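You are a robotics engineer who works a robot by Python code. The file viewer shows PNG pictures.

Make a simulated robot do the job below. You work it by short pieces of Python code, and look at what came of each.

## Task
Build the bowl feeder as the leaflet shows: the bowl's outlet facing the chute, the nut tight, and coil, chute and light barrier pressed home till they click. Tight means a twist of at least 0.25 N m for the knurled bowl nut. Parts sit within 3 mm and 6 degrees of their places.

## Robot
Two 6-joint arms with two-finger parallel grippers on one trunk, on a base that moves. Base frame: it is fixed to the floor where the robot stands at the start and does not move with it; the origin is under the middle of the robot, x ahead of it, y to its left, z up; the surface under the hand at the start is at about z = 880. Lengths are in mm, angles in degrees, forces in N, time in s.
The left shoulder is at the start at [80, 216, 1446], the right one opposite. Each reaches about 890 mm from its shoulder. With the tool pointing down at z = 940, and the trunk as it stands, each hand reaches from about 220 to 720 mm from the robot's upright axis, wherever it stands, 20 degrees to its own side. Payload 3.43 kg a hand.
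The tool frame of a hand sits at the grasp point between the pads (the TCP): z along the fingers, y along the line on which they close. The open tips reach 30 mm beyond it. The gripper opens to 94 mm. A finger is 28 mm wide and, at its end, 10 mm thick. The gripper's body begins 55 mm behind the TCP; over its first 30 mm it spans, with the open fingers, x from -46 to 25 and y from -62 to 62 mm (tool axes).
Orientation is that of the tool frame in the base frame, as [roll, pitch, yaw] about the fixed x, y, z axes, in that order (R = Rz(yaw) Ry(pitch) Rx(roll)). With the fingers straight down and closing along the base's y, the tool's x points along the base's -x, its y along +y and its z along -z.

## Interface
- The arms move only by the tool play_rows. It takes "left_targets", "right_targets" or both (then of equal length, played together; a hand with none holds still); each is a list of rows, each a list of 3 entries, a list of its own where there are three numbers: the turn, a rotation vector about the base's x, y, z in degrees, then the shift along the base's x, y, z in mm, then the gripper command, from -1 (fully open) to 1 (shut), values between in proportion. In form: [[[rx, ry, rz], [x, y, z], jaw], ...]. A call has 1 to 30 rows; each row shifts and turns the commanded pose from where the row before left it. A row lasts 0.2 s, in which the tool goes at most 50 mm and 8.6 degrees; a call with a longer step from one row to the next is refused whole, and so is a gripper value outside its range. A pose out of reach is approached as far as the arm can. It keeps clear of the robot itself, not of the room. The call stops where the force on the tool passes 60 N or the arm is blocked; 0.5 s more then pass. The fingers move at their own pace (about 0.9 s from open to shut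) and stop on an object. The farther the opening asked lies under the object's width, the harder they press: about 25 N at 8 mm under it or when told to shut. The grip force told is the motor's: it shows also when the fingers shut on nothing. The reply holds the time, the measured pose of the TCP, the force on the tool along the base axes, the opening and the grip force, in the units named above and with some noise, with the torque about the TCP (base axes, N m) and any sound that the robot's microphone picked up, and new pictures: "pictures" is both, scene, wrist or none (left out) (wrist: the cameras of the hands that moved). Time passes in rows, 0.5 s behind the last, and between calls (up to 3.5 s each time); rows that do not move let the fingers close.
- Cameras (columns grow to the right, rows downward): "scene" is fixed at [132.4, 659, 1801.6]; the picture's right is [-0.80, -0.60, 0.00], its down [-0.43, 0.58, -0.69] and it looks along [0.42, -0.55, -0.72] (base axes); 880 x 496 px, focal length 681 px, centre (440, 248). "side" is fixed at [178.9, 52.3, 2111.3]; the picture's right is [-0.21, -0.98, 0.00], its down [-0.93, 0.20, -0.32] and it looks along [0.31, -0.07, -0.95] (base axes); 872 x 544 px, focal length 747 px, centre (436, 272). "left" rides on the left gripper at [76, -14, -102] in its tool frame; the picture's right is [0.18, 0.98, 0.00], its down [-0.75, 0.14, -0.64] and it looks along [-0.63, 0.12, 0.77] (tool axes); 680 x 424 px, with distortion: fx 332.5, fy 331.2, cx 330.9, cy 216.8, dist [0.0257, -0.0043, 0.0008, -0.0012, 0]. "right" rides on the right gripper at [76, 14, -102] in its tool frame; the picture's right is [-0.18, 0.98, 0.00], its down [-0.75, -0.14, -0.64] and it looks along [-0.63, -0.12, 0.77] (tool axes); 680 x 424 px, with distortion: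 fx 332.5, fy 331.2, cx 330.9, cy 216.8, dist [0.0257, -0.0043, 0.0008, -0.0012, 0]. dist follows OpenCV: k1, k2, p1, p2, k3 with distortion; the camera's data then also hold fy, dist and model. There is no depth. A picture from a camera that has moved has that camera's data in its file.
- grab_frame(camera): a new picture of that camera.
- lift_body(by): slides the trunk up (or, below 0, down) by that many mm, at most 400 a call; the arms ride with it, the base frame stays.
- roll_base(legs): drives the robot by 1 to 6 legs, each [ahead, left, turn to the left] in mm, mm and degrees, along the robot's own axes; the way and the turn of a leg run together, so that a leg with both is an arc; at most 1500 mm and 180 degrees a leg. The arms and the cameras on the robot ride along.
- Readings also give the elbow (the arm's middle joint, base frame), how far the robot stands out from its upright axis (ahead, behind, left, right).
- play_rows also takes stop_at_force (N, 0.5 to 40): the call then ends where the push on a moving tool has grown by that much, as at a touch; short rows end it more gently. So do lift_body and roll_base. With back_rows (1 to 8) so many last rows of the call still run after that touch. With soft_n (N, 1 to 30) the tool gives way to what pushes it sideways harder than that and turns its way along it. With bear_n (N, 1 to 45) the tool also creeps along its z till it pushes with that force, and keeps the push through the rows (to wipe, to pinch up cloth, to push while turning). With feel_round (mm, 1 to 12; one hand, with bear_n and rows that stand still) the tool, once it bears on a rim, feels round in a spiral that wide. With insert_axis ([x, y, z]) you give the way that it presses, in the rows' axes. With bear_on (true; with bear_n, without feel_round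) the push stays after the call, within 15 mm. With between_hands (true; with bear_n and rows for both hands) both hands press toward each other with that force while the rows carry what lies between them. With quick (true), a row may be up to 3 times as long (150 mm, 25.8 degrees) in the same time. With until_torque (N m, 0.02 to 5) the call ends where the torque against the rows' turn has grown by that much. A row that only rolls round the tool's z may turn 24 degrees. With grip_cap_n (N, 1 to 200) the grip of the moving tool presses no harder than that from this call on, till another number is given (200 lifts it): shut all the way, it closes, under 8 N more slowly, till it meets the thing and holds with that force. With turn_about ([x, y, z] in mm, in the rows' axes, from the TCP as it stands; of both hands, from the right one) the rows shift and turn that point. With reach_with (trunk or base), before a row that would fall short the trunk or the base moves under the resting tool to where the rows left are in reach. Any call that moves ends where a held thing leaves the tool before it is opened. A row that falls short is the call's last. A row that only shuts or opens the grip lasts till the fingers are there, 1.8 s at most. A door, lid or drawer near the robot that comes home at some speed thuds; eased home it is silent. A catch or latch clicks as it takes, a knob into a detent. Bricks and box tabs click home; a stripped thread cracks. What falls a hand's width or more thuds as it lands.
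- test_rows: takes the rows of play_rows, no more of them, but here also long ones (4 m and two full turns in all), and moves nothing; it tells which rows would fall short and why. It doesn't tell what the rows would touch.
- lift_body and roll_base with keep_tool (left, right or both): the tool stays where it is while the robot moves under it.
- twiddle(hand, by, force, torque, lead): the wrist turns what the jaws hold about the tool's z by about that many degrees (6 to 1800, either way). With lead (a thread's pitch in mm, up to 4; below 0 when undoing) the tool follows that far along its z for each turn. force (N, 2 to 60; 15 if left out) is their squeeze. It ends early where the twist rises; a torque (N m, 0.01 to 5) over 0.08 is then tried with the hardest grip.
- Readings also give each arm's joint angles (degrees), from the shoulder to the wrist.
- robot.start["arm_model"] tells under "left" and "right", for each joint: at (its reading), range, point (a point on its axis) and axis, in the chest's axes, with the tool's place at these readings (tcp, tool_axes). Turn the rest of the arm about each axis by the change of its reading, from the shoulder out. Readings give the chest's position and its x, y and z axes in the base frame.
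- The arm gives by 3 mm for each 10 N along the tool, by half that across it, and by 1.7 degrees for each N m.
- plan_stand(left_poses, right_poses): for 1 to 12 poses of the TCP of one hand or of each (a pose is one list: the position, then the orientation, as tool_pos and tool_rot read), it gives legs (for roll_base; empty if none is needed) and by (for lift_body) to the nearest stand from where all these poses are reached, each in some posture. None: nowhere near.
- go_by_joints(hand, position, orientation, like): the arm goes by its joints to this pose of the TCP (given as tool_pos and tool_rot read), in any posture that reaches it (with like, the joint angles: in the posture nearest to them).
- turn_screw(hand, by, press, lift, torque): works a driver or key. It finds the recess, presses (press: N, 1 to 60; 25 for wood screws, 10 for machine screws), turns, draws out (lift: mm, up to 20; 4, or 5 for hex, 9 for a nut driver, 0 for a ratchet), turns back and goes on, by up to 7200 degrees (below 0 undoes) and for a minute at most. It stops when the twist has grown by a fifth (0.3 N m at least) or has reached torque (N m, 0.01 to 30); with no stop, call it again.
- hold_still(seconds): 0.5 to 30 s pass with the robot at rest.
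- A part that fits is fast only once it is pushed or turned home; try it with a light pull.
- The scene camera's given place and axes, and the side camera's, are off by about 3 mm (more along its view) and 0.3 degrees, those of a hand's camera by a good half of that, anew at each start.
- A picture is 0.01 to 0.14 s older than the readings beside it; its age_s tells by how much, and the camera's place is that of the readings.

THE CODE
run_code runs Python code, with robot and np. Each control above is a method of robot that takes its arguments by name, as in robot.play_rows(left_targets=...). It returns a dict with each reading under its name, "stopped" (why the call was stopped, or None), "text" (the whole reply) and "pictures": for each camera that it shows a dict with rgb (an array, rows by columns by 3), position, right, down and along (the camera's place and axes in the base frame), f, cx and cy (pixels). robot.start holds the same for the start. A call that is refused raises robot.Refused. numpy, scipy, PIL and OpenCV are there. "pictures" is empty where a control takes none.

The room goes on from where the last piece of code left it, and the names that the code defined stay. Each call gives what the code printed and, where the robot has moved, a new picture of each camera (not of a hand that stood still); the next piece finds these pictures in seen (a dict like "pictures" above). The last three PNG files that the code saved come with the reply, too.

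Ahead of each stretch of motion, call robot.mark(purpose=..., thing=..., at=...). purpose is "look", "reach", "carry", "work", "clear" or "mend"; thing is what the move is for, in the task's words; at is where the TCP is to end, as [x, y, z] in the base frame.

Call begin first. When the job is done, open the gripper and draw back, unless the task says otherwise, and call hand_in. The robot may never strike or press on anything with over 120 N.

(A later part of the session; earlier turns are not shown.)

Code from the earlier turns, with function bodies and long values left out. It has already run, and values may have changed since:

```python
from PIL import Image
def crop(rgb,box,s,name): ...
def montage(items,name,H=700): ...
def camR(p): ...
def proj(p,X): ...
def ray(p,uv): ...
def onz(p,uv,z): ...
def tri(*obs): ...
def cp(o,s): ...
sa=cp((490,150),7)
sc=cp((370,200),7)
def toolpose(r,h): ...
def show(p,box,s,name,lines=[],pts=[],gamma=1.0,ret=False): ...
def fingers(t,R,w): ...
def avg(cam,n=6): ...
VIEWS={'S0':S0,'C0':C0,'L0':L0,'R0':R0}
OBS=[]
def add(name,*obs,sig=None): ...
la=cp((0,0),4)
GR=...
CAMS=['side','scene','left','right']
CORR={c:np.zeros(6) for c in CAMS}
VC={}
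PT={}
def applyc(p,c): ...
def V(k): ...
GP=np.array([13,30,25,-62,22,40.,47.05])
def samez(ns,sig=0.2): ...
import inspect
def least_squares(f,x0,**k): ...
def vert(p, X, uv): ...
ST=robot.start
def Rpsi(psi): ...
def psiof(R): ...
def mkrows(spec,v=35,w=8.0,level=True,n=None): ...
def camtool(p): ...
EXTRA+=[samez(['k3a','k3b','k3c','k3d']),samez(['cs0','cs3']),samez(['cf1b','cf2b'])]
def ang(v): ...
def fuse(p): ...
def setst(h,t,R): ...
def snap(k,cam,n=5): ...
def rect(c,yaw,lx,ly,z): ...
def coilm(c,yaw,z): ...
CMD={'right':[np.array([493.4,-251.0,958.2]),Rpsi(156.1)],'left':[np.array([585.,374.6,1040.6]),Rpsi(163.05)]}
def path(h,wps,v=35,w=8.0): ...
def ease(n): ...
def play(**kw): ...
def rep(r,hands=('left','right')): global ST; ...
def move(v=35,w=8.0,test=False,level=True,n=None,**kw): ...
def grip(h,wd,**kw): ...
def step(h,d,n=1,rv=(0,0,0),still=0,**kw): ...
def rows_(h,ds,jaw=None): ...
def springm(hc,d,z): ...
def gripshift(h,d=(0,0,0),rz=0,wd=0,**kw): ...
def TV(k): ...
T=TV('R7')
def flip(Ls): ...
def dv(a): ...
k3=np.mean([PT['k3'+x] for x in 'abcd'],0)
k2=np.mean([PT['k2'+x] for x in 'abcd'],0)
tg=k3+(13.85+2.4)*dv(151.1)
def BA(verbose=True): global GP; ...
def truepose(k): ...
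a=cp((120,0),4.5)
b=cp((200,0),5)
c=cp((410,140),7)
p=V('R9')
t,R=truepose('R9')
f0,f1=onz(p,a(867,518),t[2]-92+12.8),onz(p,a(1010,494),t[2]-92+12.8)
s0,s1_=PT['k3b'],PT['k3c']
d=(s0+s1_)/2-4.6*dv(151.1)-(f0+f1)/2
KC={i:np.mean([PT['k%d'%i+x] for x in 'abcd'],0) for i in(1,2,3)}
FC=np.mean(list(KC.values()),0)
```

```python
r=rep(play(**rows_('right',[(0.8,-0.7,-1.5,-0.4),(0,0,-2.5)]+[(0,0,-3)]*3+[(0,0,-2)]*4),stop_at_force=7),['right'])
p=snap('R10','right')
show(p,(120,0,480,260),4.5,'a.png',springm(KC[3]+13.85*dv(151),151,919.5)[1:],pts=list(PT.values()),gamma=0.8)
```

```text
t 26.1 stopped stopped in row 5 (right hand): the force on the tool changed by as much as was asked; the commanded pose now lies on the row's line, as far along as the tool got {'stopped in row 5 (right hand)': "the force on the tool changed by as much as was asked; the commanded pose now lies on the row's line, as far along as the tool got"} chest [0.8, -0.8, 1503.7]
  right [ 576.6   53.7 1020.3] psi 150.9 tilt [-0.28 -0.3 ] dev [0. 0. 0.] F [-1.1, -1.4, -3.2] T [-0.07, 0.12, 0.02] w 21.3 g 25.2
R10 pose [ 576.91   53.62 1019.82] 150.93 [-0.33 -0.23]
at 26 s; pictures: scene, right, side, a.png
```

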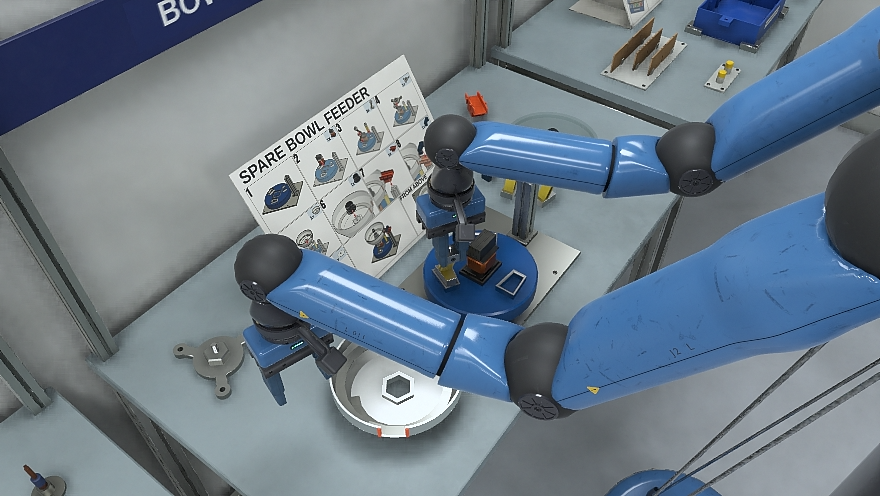

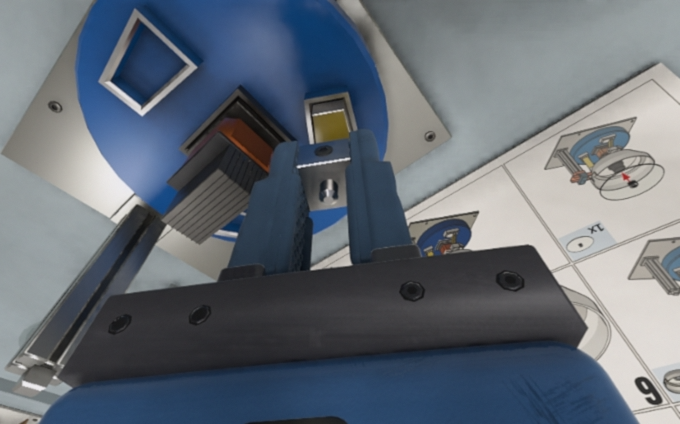

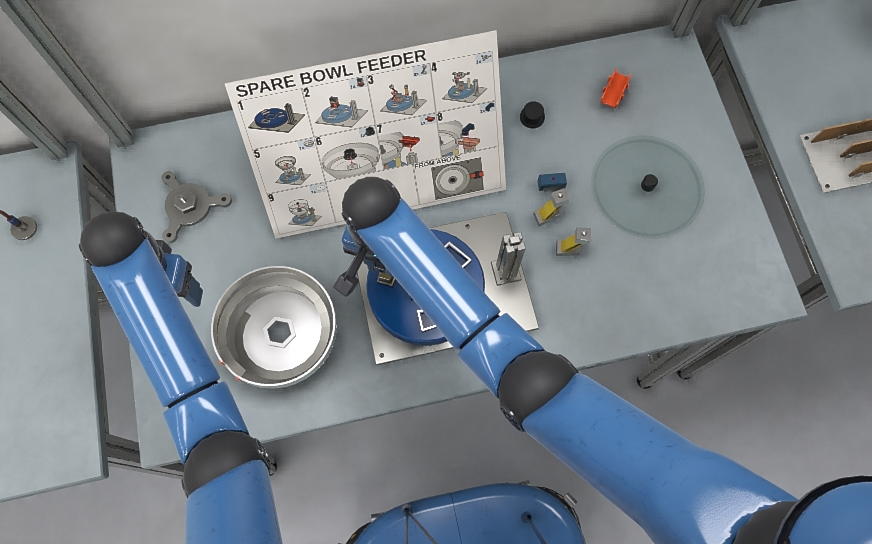

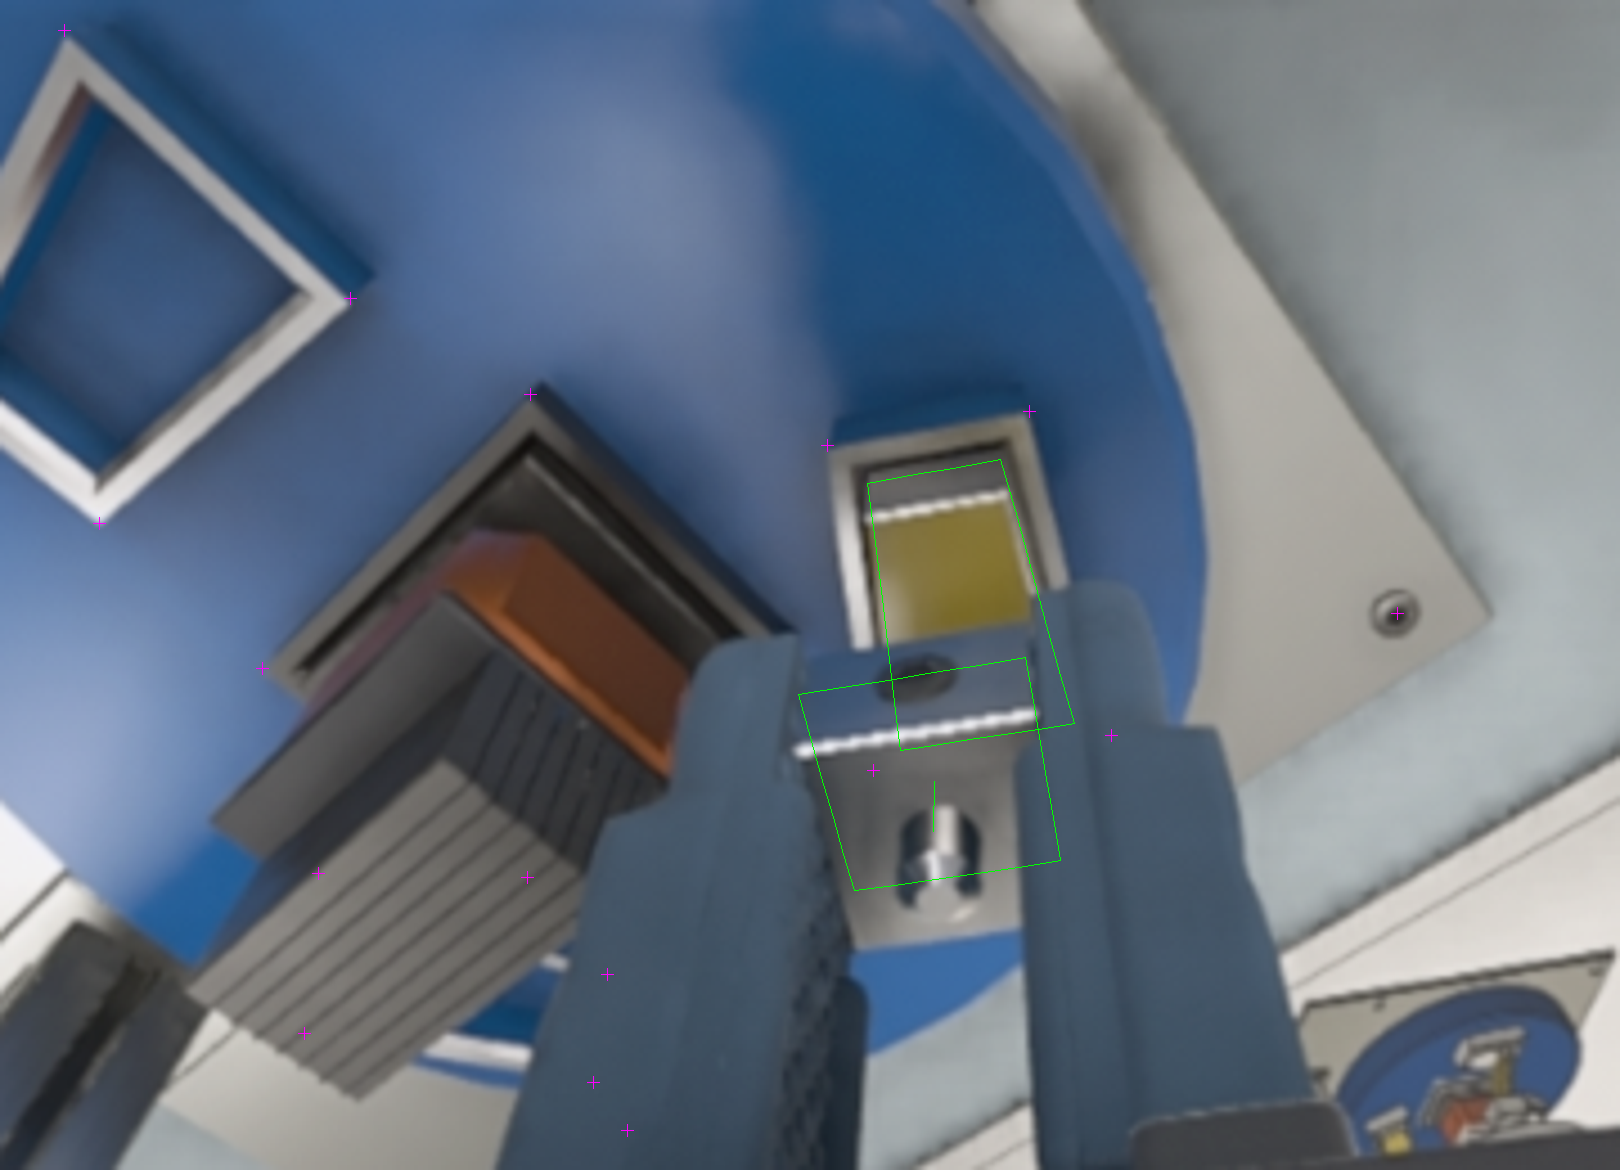

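```python
def fixview(k,obs,sig=0.6):
    X=np.array([PT[n] if isinstance(n,str) else n for n,_ in obs]); uv=np.array([u for _,u in obs])
    f=lambda c:np.r_[((proj(applyc(VIEWS[k],CORR[VIEWS[k]['cam']]+c),X)-uv)/sig).ravel(),c/np.array([.9,.9,.9,.08,.08,.08])]
    s=least_squares(f,np.zeros(6)); VC[k]=s.x; t,R=truepose(k); print(k,'true',t,round(psiof(R),2),np.degrees(R[:2,2]),'cost',round(s.cost,1)); return t,R
t,R=fixview('R10',[(n_,a(*u)) for n_,u in dict(cs0=(264,668),cs3=(530,398),k1a=(99,525),k1b=(353,301),k3b=(828,448),k3c=(1027,411),k1c=(68,34),scr2=(1395,613)).items()])
p=V('R10'); f0,f1=onz(p,a(867,518),t[2]-92+12.8),onz(p,a(1010,494),t[2]-92+12.8)
d=(s0+s1_)/2-4.6*dv(151.1)-(f0+f1)/2; print(d,ang(f1-f0))
```

```text
R10 true [ 576.71   53.95 1020.36] 150.93 [-0.33 -0.22] cost 1.8
[ -1.    -0.11 -11.68] 60.45216336977328
at 26 s; pictures: none, as the robot has not moved
```

```python
r=rep(play(**rows_('right',[(-1.0,0,-0.5),(0,0,-1)]+[(0,0,-2)]*8),stop_at_force=10),['right'])
p=snap('R11','right')
show(p,(120,0,480,260),4.5,'a.png',springm(KC[3]+13.85*dv(151),151,919.5)[1:],pts=list(PT.values()),gamma=0.8)
```

```text
t 28.6 stopped stopped in row 10 (right hand): the force on the tool changed by as much as was asked; the commanded pose now lies on the row's line, as far along as the tool got {'stopped in row 10 (right hand)': "the force on the tool changed by as much as was asked; the commanded pose now lies on the row's line, as far along as the tool got"} chest [-0.6, -1.0, 1503.6]
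  right [ 575.2   53.3 1012.3] psi 150.9 tilt [ 0.09 -0.05] dev [0. 0. 0.] F [-0.9, -0.4, -0.5] T [-0.06, -0.02, 0.02] w 21.3 g 25.4
R11 pose [ 575.5    53.41 1011.98] 150.93 [ 0.15 -0.05]
at 29 s; pictures: scene, right, side, a.png
```

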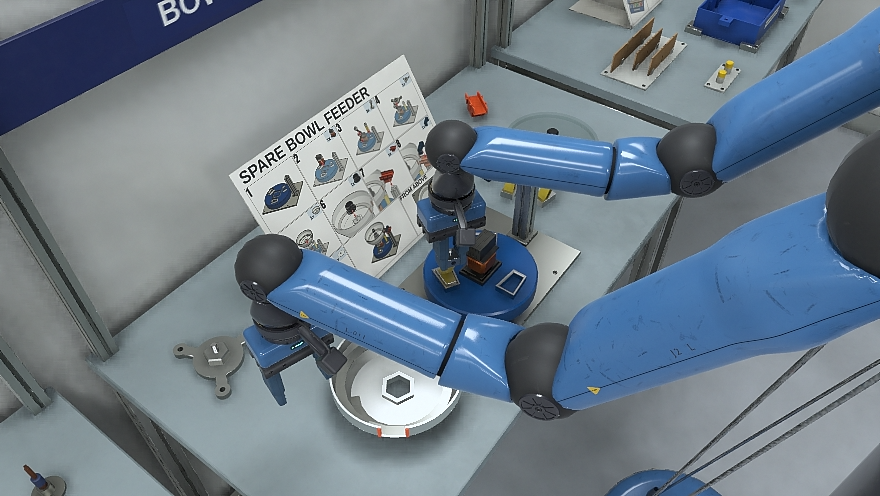

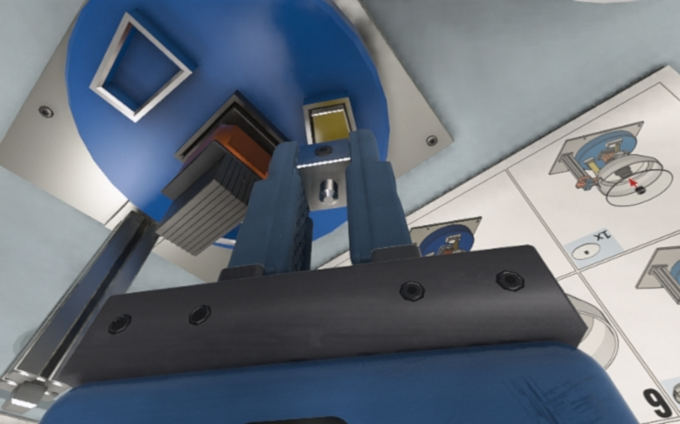

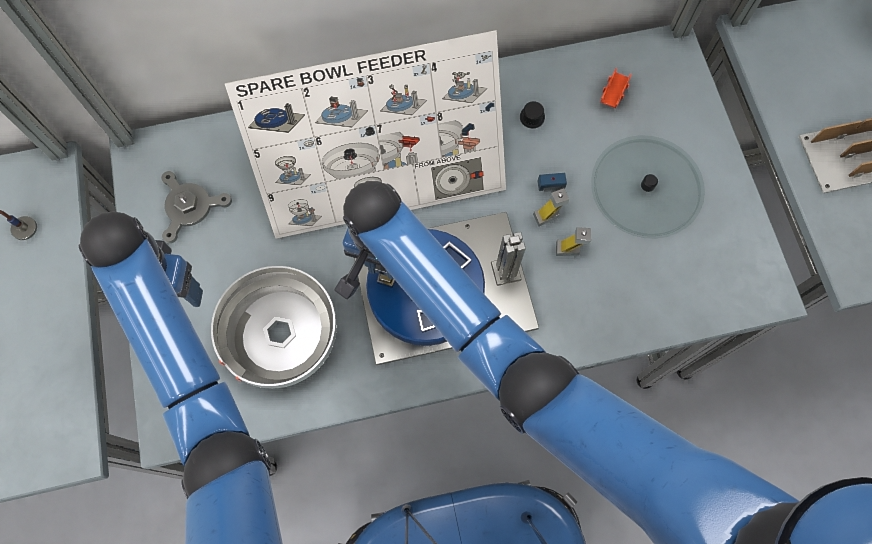

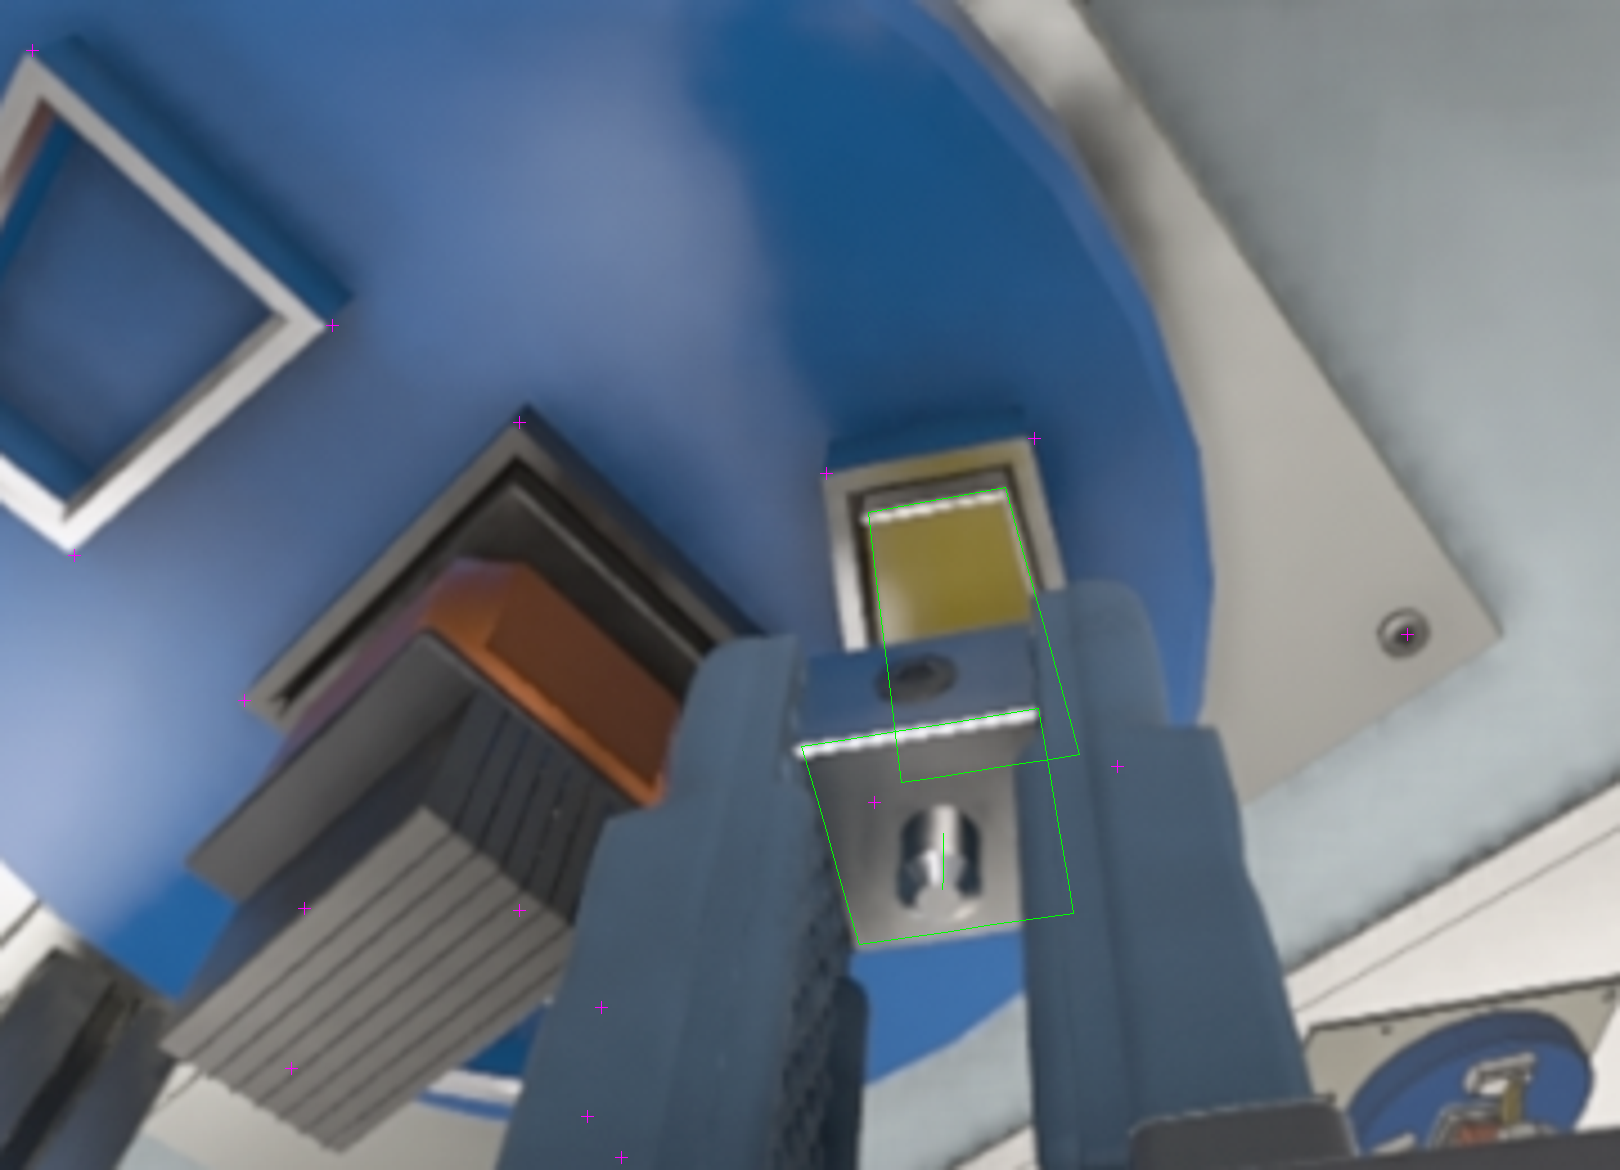

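```python
print(PT['pinB'],PT['pinC'])
hB=PT['pinB'].copy(); hC=PT['pinC'].copy()
M=springm(hB,254.5,880)+springm(hC,280,880)
def hcat(ims,name):
    H=max(i.height for i in ims); o=Image.new('RGB',(sum(i.width for i in ims),H)); x=0
    for i in ims: o.paste(i,(x,0)); x+=i.width
    o.save(name)
hcat([show(V('S0'),(525,180,600,265),11,'',M,ret=True),show(V('C2'),(495,148,567,215),12,'',M,ret=True)],'a.png')
hcat([show(V('R2'),(320,160,440,280),7,'',M,ret=True),show(V('R1'),(490,135,600,245),7,'',M,ret=True)],'b.png')
```

```text
[ 576.84 -282.47  966.08] [ 651.55 -260.92  966.13]
at 29 s; pictures: a.png, b.png
```

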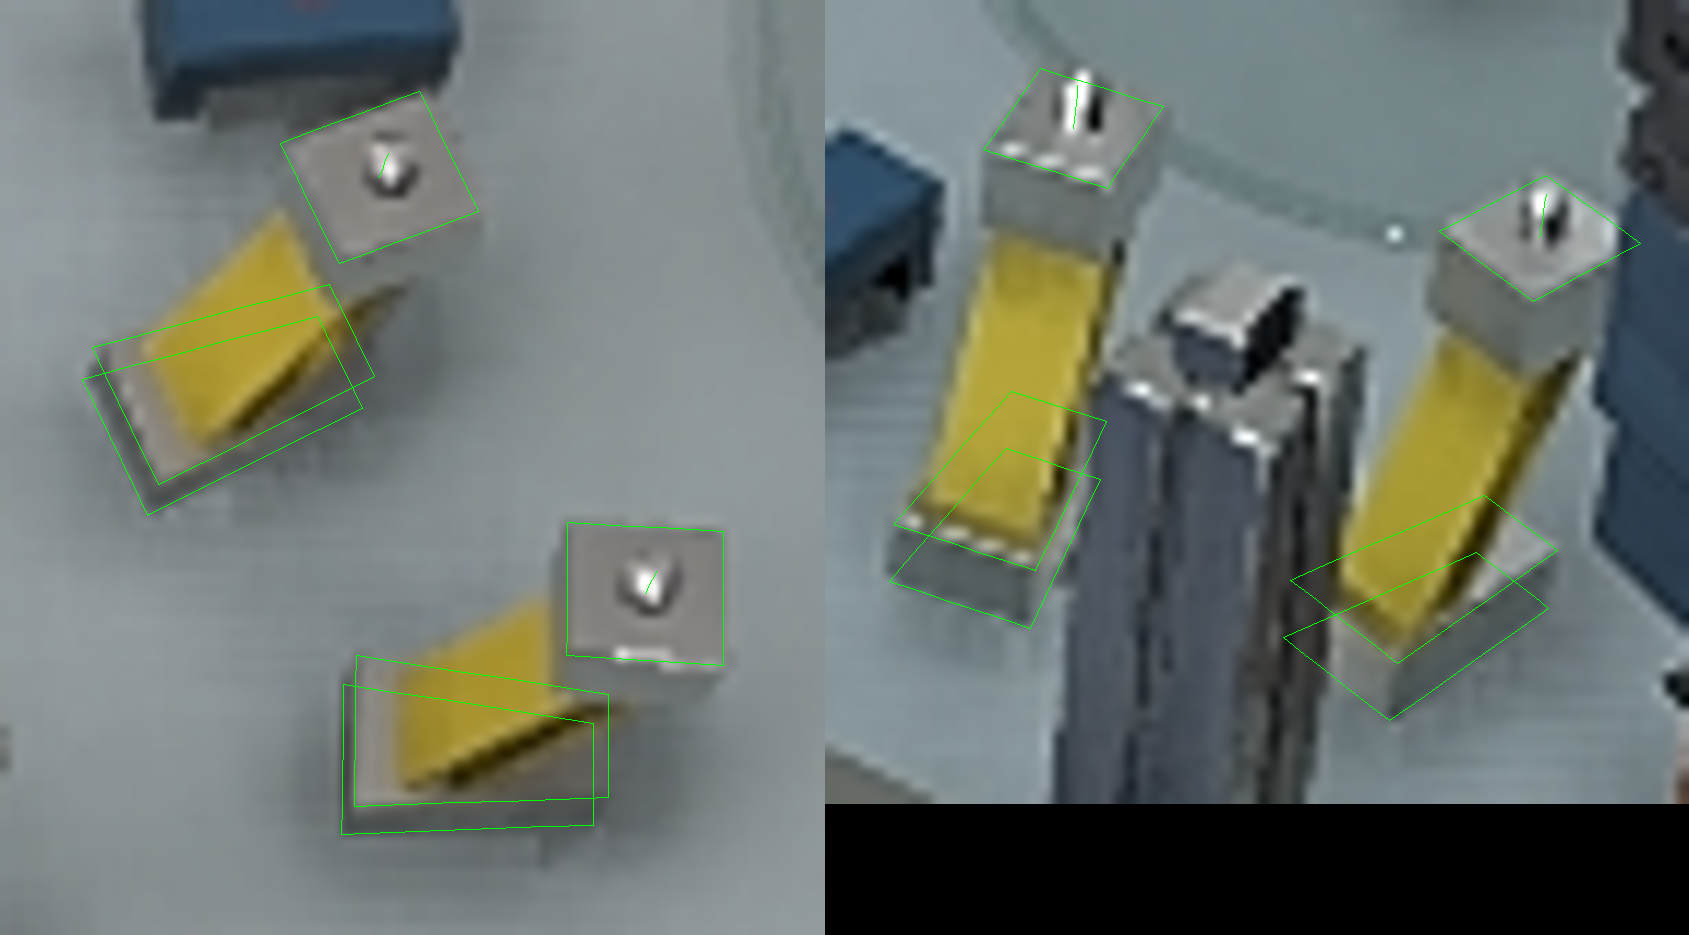

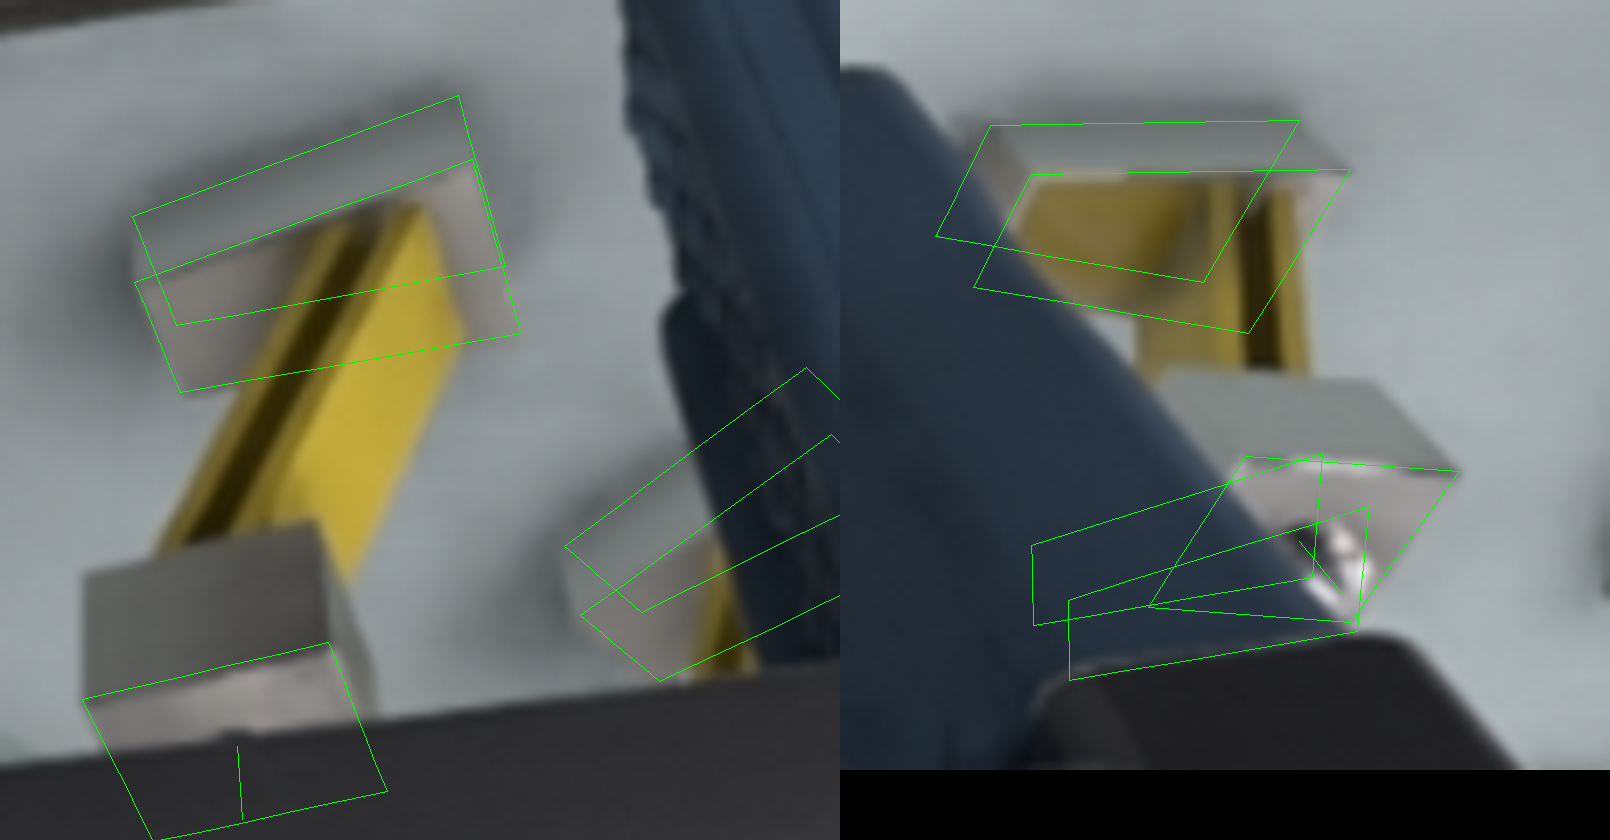

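```python
CMD['right']=[np.array([575.5,53.3,1011.8]),Rpsi(150.9)]
robot.mark(purpose='clear',thing='first leaf spring',at=[575,53,1050])
grip('right',38)
robot.mark(purpose='reach',thing='second leaf spring',at=[hB[0],hB[1],971.5])
move(right=[((576,52,1048),150,40),((595,-60,1078),125,44),((600,-170,1078),100,44),((580,-272,1035),78,44),((hB[0],hB[1],1000),74.5,44),((hB[0],hB[1],971.5),74.5,44)],v=35)
p=snap('R12','right')
show(p,(200,30,480,290),5,'a.png',springm(hB,254.5,880),gamma=0.8)
```

```text
t 29.4 stopped None {'left_mean force': [0.23, -0.36, 0.14], 'right_mean force': [-0.37, 0.06, 0.58]} chest [-0.2, -0.9, 1503.7]
  right [ 575.1   52.7 1010.9] psi 150.9 tilt [ 0.09 -0.05] dev [-0.4 -0.6 -0.9] F [0.5, -0.8, -0.1] T [-0.01, -0.02, 0.03] w 37.5 g 0.0
t 33.1 stopped None {} chest [-0.2, -0.9, 1503.7]
  right [ 578.2 -282.7  971.4] psi 74.5 tilt [-0.17  0.15] dev [ 1.36 -0.23 -0.1 ] F [0.0, -1.0, -0.4] T [0.01, 0.0, 0.0] w 44.5 g 0.1
R12 pose [ 578.41 -282.53  971.5 ] 74.47 [-0.18  0.16]
at 33 s; pictures: scene, right, side, a.png
```

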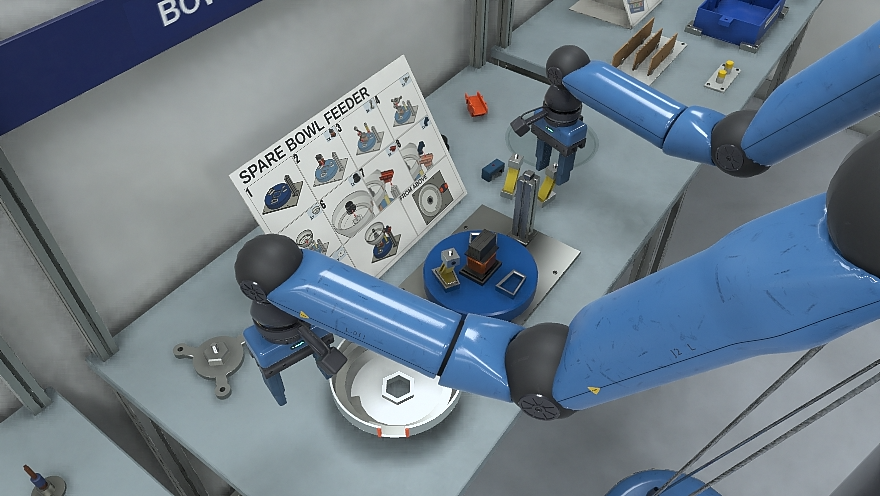

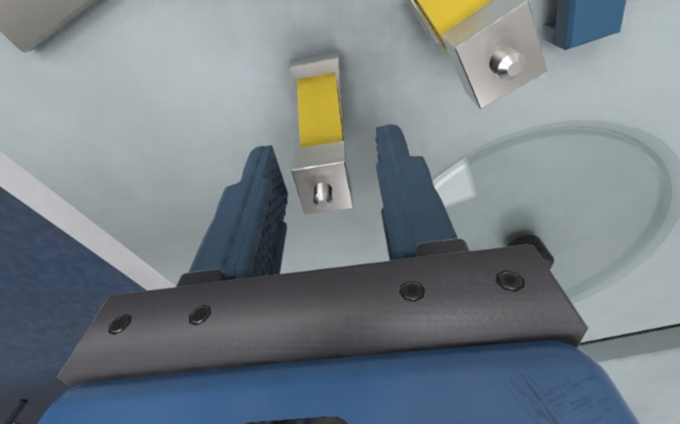

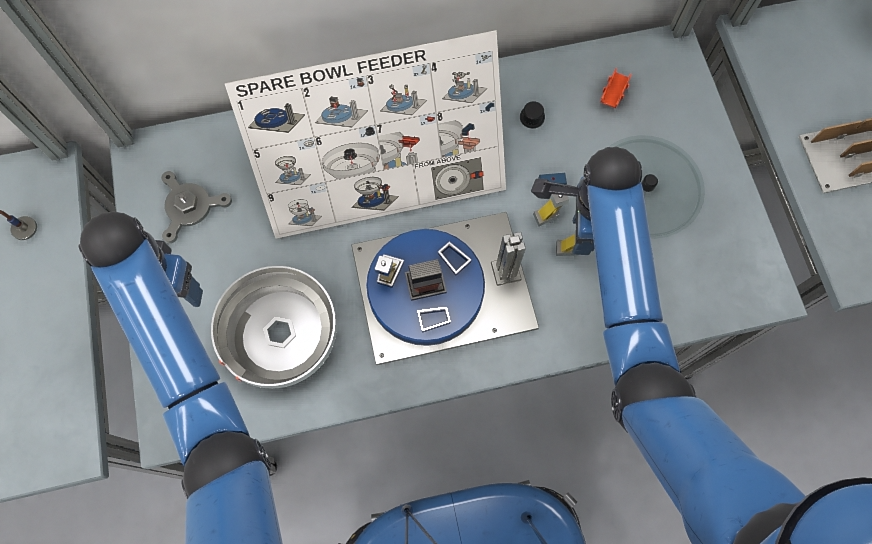

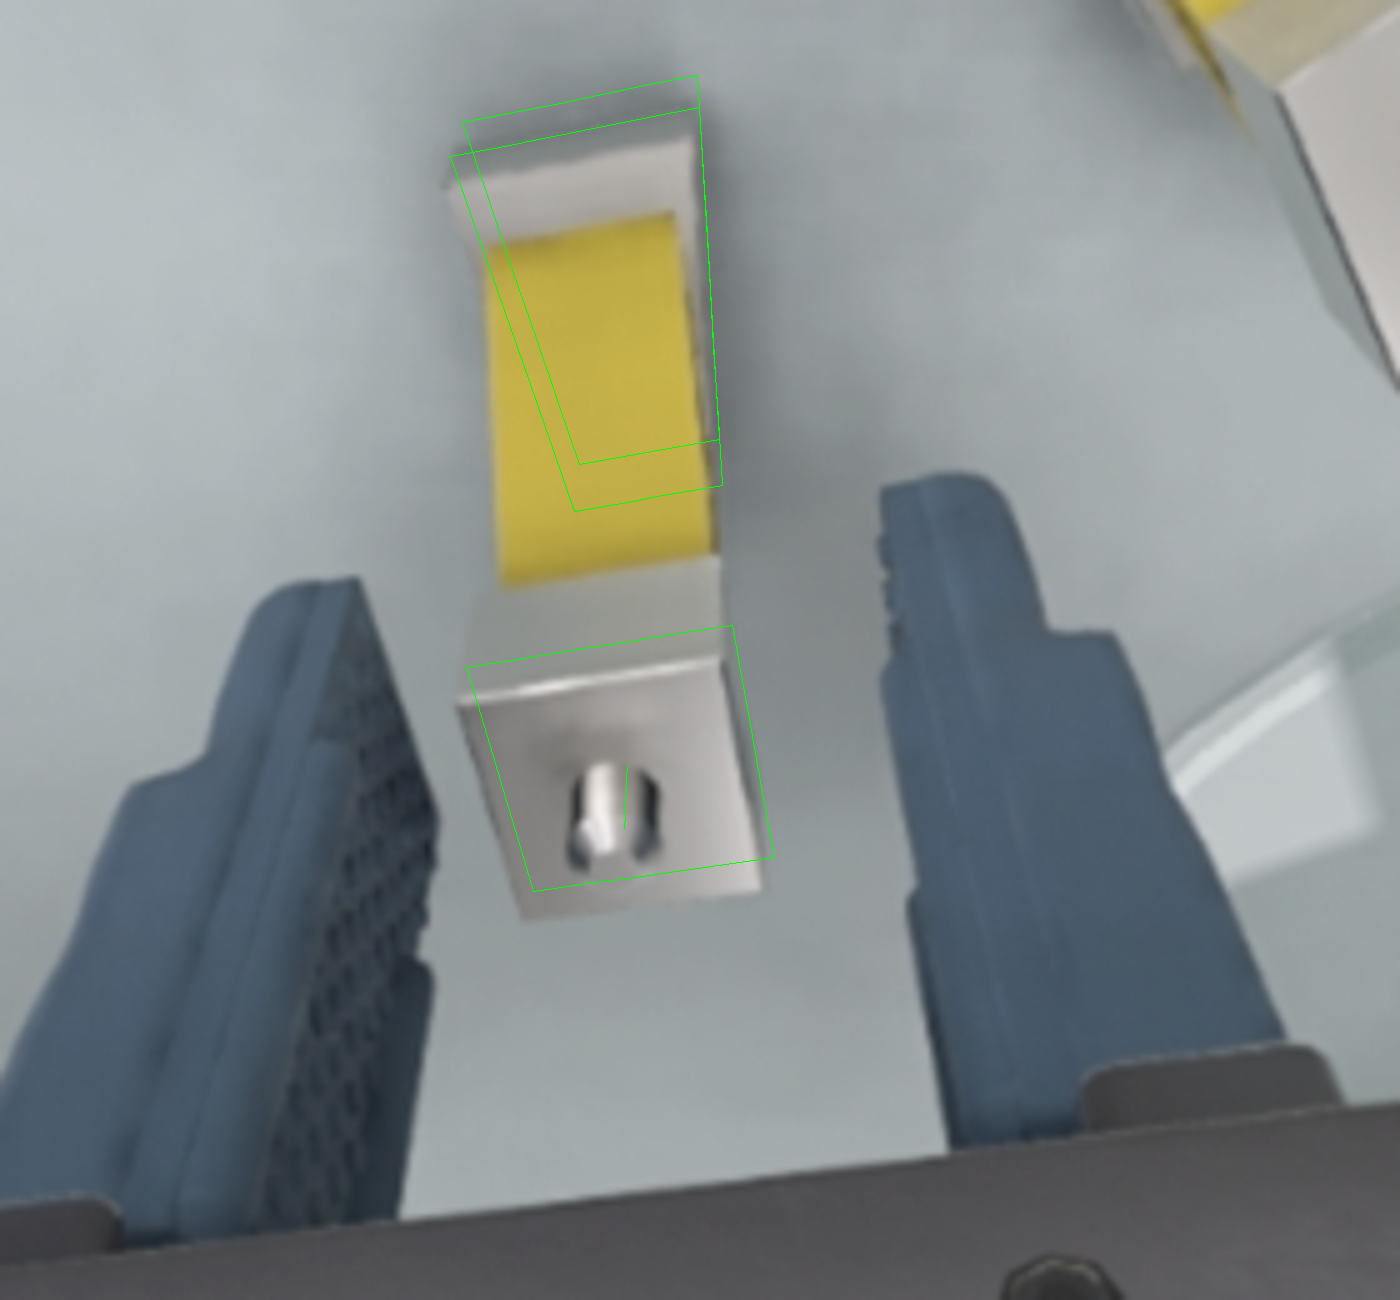

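```python
a=cp((200,30),5); T=TV('R12')
q=np.array([onz(T,a(*u),14.5) for u in [(457,703),(724,661),(764,890),(524,921)]]); print(q,q.mean(0))
q=np.array([onz(T,a(*u),91.5-12.8) for u in [(443,189),(693,137)]]); print(q,q.mean(0))
show(V('R12'),(400,0,680,290),5,'a.png',springm(hC,280,880),pts=list(PT.values()),gamma=0.8)
show(V('R12'),(0,0,200,120),5,'b.png',pts=list(PT.values()),gamma=0.8)
```

```text
[[  8.3  -13.92  14.5 ]
 [  8.25   8.17  14.5 ]
 [-15.66   7.98  14.5 ]
 [-15.29 -13.95  14.5 ]] [-3.6  -2.93 14.5 ]
[[ 30.51 -15.58  78.7 ]
 [ 30.75  10.48  78.7 ]] [30.63 -2.55 78.7 ]
at 33 s; pictures: a.png, b.png
```

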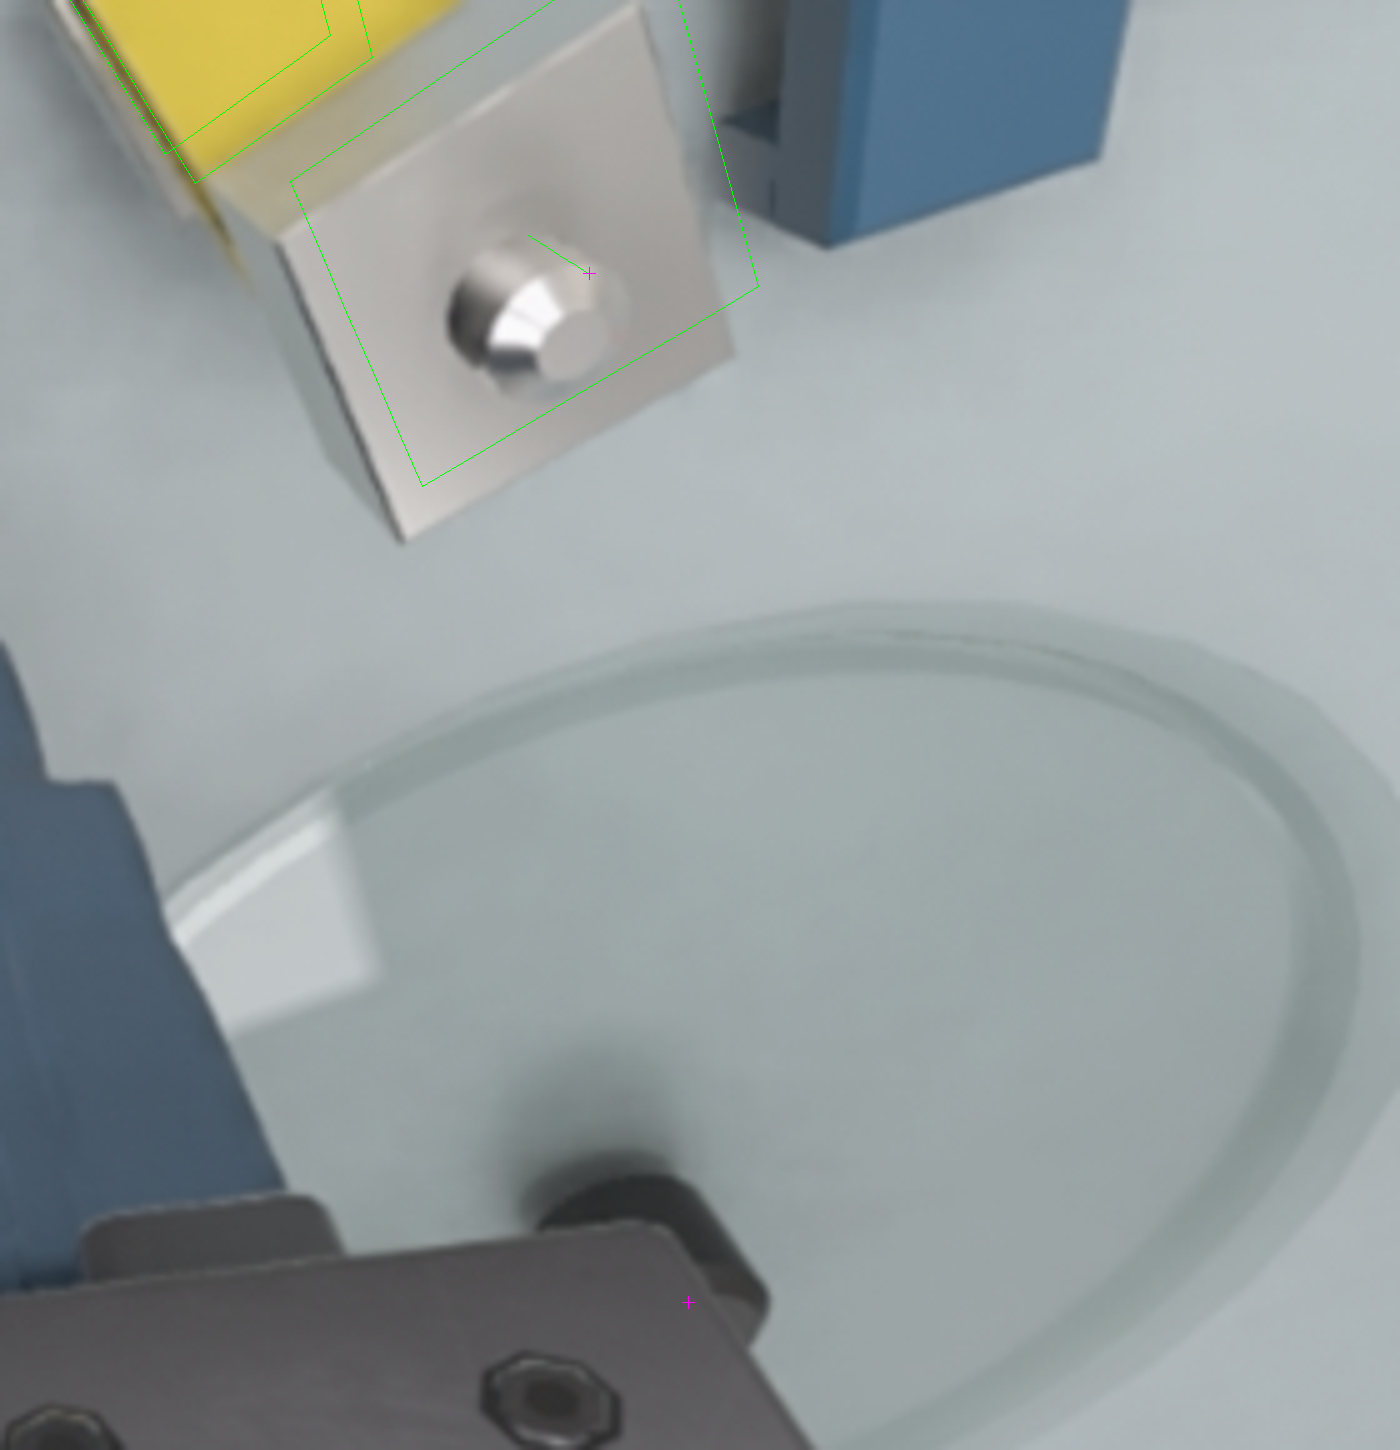

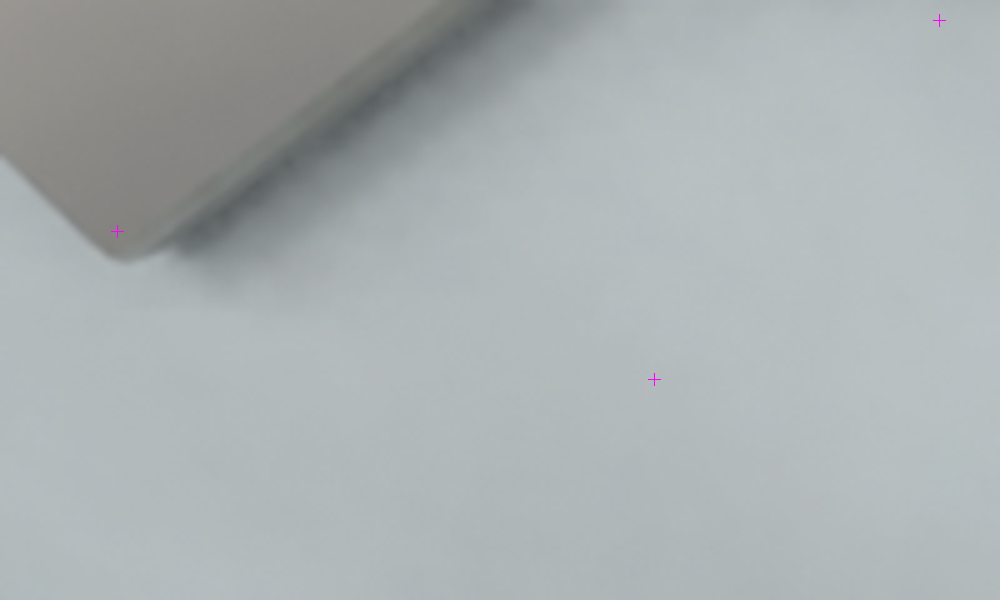

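```python
b=cp((400,0),5); r2=cp((320,160),7); r1=cp((490-120,135),7)
add('pinC',('R12',b(573,346))); add('plate0',('R12',(120/5,264/5)))
add('hB1',('R12',a(457,703)),('R2',r2(331,649)),('R1',r1(1464,472)),('S0',sa(608,633)))
add('hB2',('R12',a(524,921)),('R2',r2(82,701)),('R1',r1(1243,458)),('S0',sa(706,637)))
add('fB1',('R12',a(443,189)),('R2',r2(476,163)),('R1',r1(1355,171)))
for n_,u,v in [('hC1',(275,238),(467,380)),('hC2',(402,544),(555,343)),('hC3',(736,355),(520,264)),('hC4',(638,3),(433,300))]: add(n_,('R12',b(*u)),('S0',sa(*v)))
EXTRA+=[samez(['hA1','hB1','hB2','hC1','hC2','hC3','hC4']),samez(['fA1t','fB1'])]
BA(); 
for k,v in VC.items(): print(k,v,camR(VIEWS[k]).T@v[:3])
print(GP,PT['pinC'],PT['pinB'],np.mean([PT['k%d'%i+x] for x in 'abcd' for i in(1,2,3)],0))
```

```text
{'side': array([ 1.21, -0.47, -0.35, -0.01, -0.03, -0.07]), 'scene': array([-0.69,  2.07,  2.69, -0.14, -0.28, -0.01]), 'left': array([-0.71, -1.41, -2.01, -0.  , -0.04,  0.05]), 'right': array([ 1.94, -1.25, -0.9 , -0.  , -0.14, -0.13])} cost 76.08352809255368
  res k2c S0 [1.21 0.85]
  res k2c L0 [0.99 1.14]
L0 [-0.12 -0.09 -0.34  0.    0.    0.02] [-0.26 -0.17  0.2 ]
R0 [-0.06  0.16 -0.09 -0.02 -0.01  0.02] [ 0.05 -0.07  0.17]
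L1 [-0.41 -0.08 -0.26 -0.   -0.02 -0.  ] [-0.15 -0.44  0.15]
R1 [-0.13  0.28 -0.23 -0.03  0.01  0.02] [ 0.04 -0.14  0.36]
R2 [-0.54 -0.37  0.08  0.02 -0.07 -0.06] [-0.49 -0.32 -0.3 ]
R4 [ 0.26  0.44  0.13 -0.01  0.01 -0.01] [0.46 0.19 0.18]
R5 [-0.63 -0.36  0.06  0.01 -0.03 -0.01] [-0.33 -0.58 -0.28]
R9 [ 0.35 -0.31 -0.07  0.01  0.01  0.02] [-0.    0.45 -0.15]
R10 [ 0.1   0.08 -0.65  0.    0.01  0.01] [-0.21  0.31  0.55]
R12 [ 0.13 -1.29 -0.44  0.06  0.01  0.04] [ 0.67  1.09 -0.49]
[ 13.54  30.05  24.46 -63.09  21.27  38.75  47.43] [ 650.72 -262.56  967.16] [ 575.9  -283.03  967.02] [558.03 -10.88 929.71]
at 33 s; pictures: none, as the robot has not moved
```

```python
gripshift('right',-2*dv(74.5)-1.9*dv(-15.5))
snap('R13','right')
show(TV('R13'),(200,30,480,290),5,'a.png',flip(springm((-1.6,0),180,-91.2)),gamma=0.8)
```

```text
t 34.5 stopped None {'left_mean force': [0.06, 0.01, 0.04], 'right_mean force': [-0.21, -0.12, 0.86]} chest [-0.3, -1.0, 1503.7]
  right [ 575.6 -282.5  971.2] psi 74.5 tilt [-0.29  0.08] dev [ 1.12  1.39 -0.3 ] F [-0.6, -0.9, 0.3] T [0.03, 0.02, 0.01] w 21.4 g 24.4
R13 pose [ 576.25 -283.16  971.24] 74.54 [-0.26  0.1 ]
at 35 s; pictures: scene, right, side, a.png
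```

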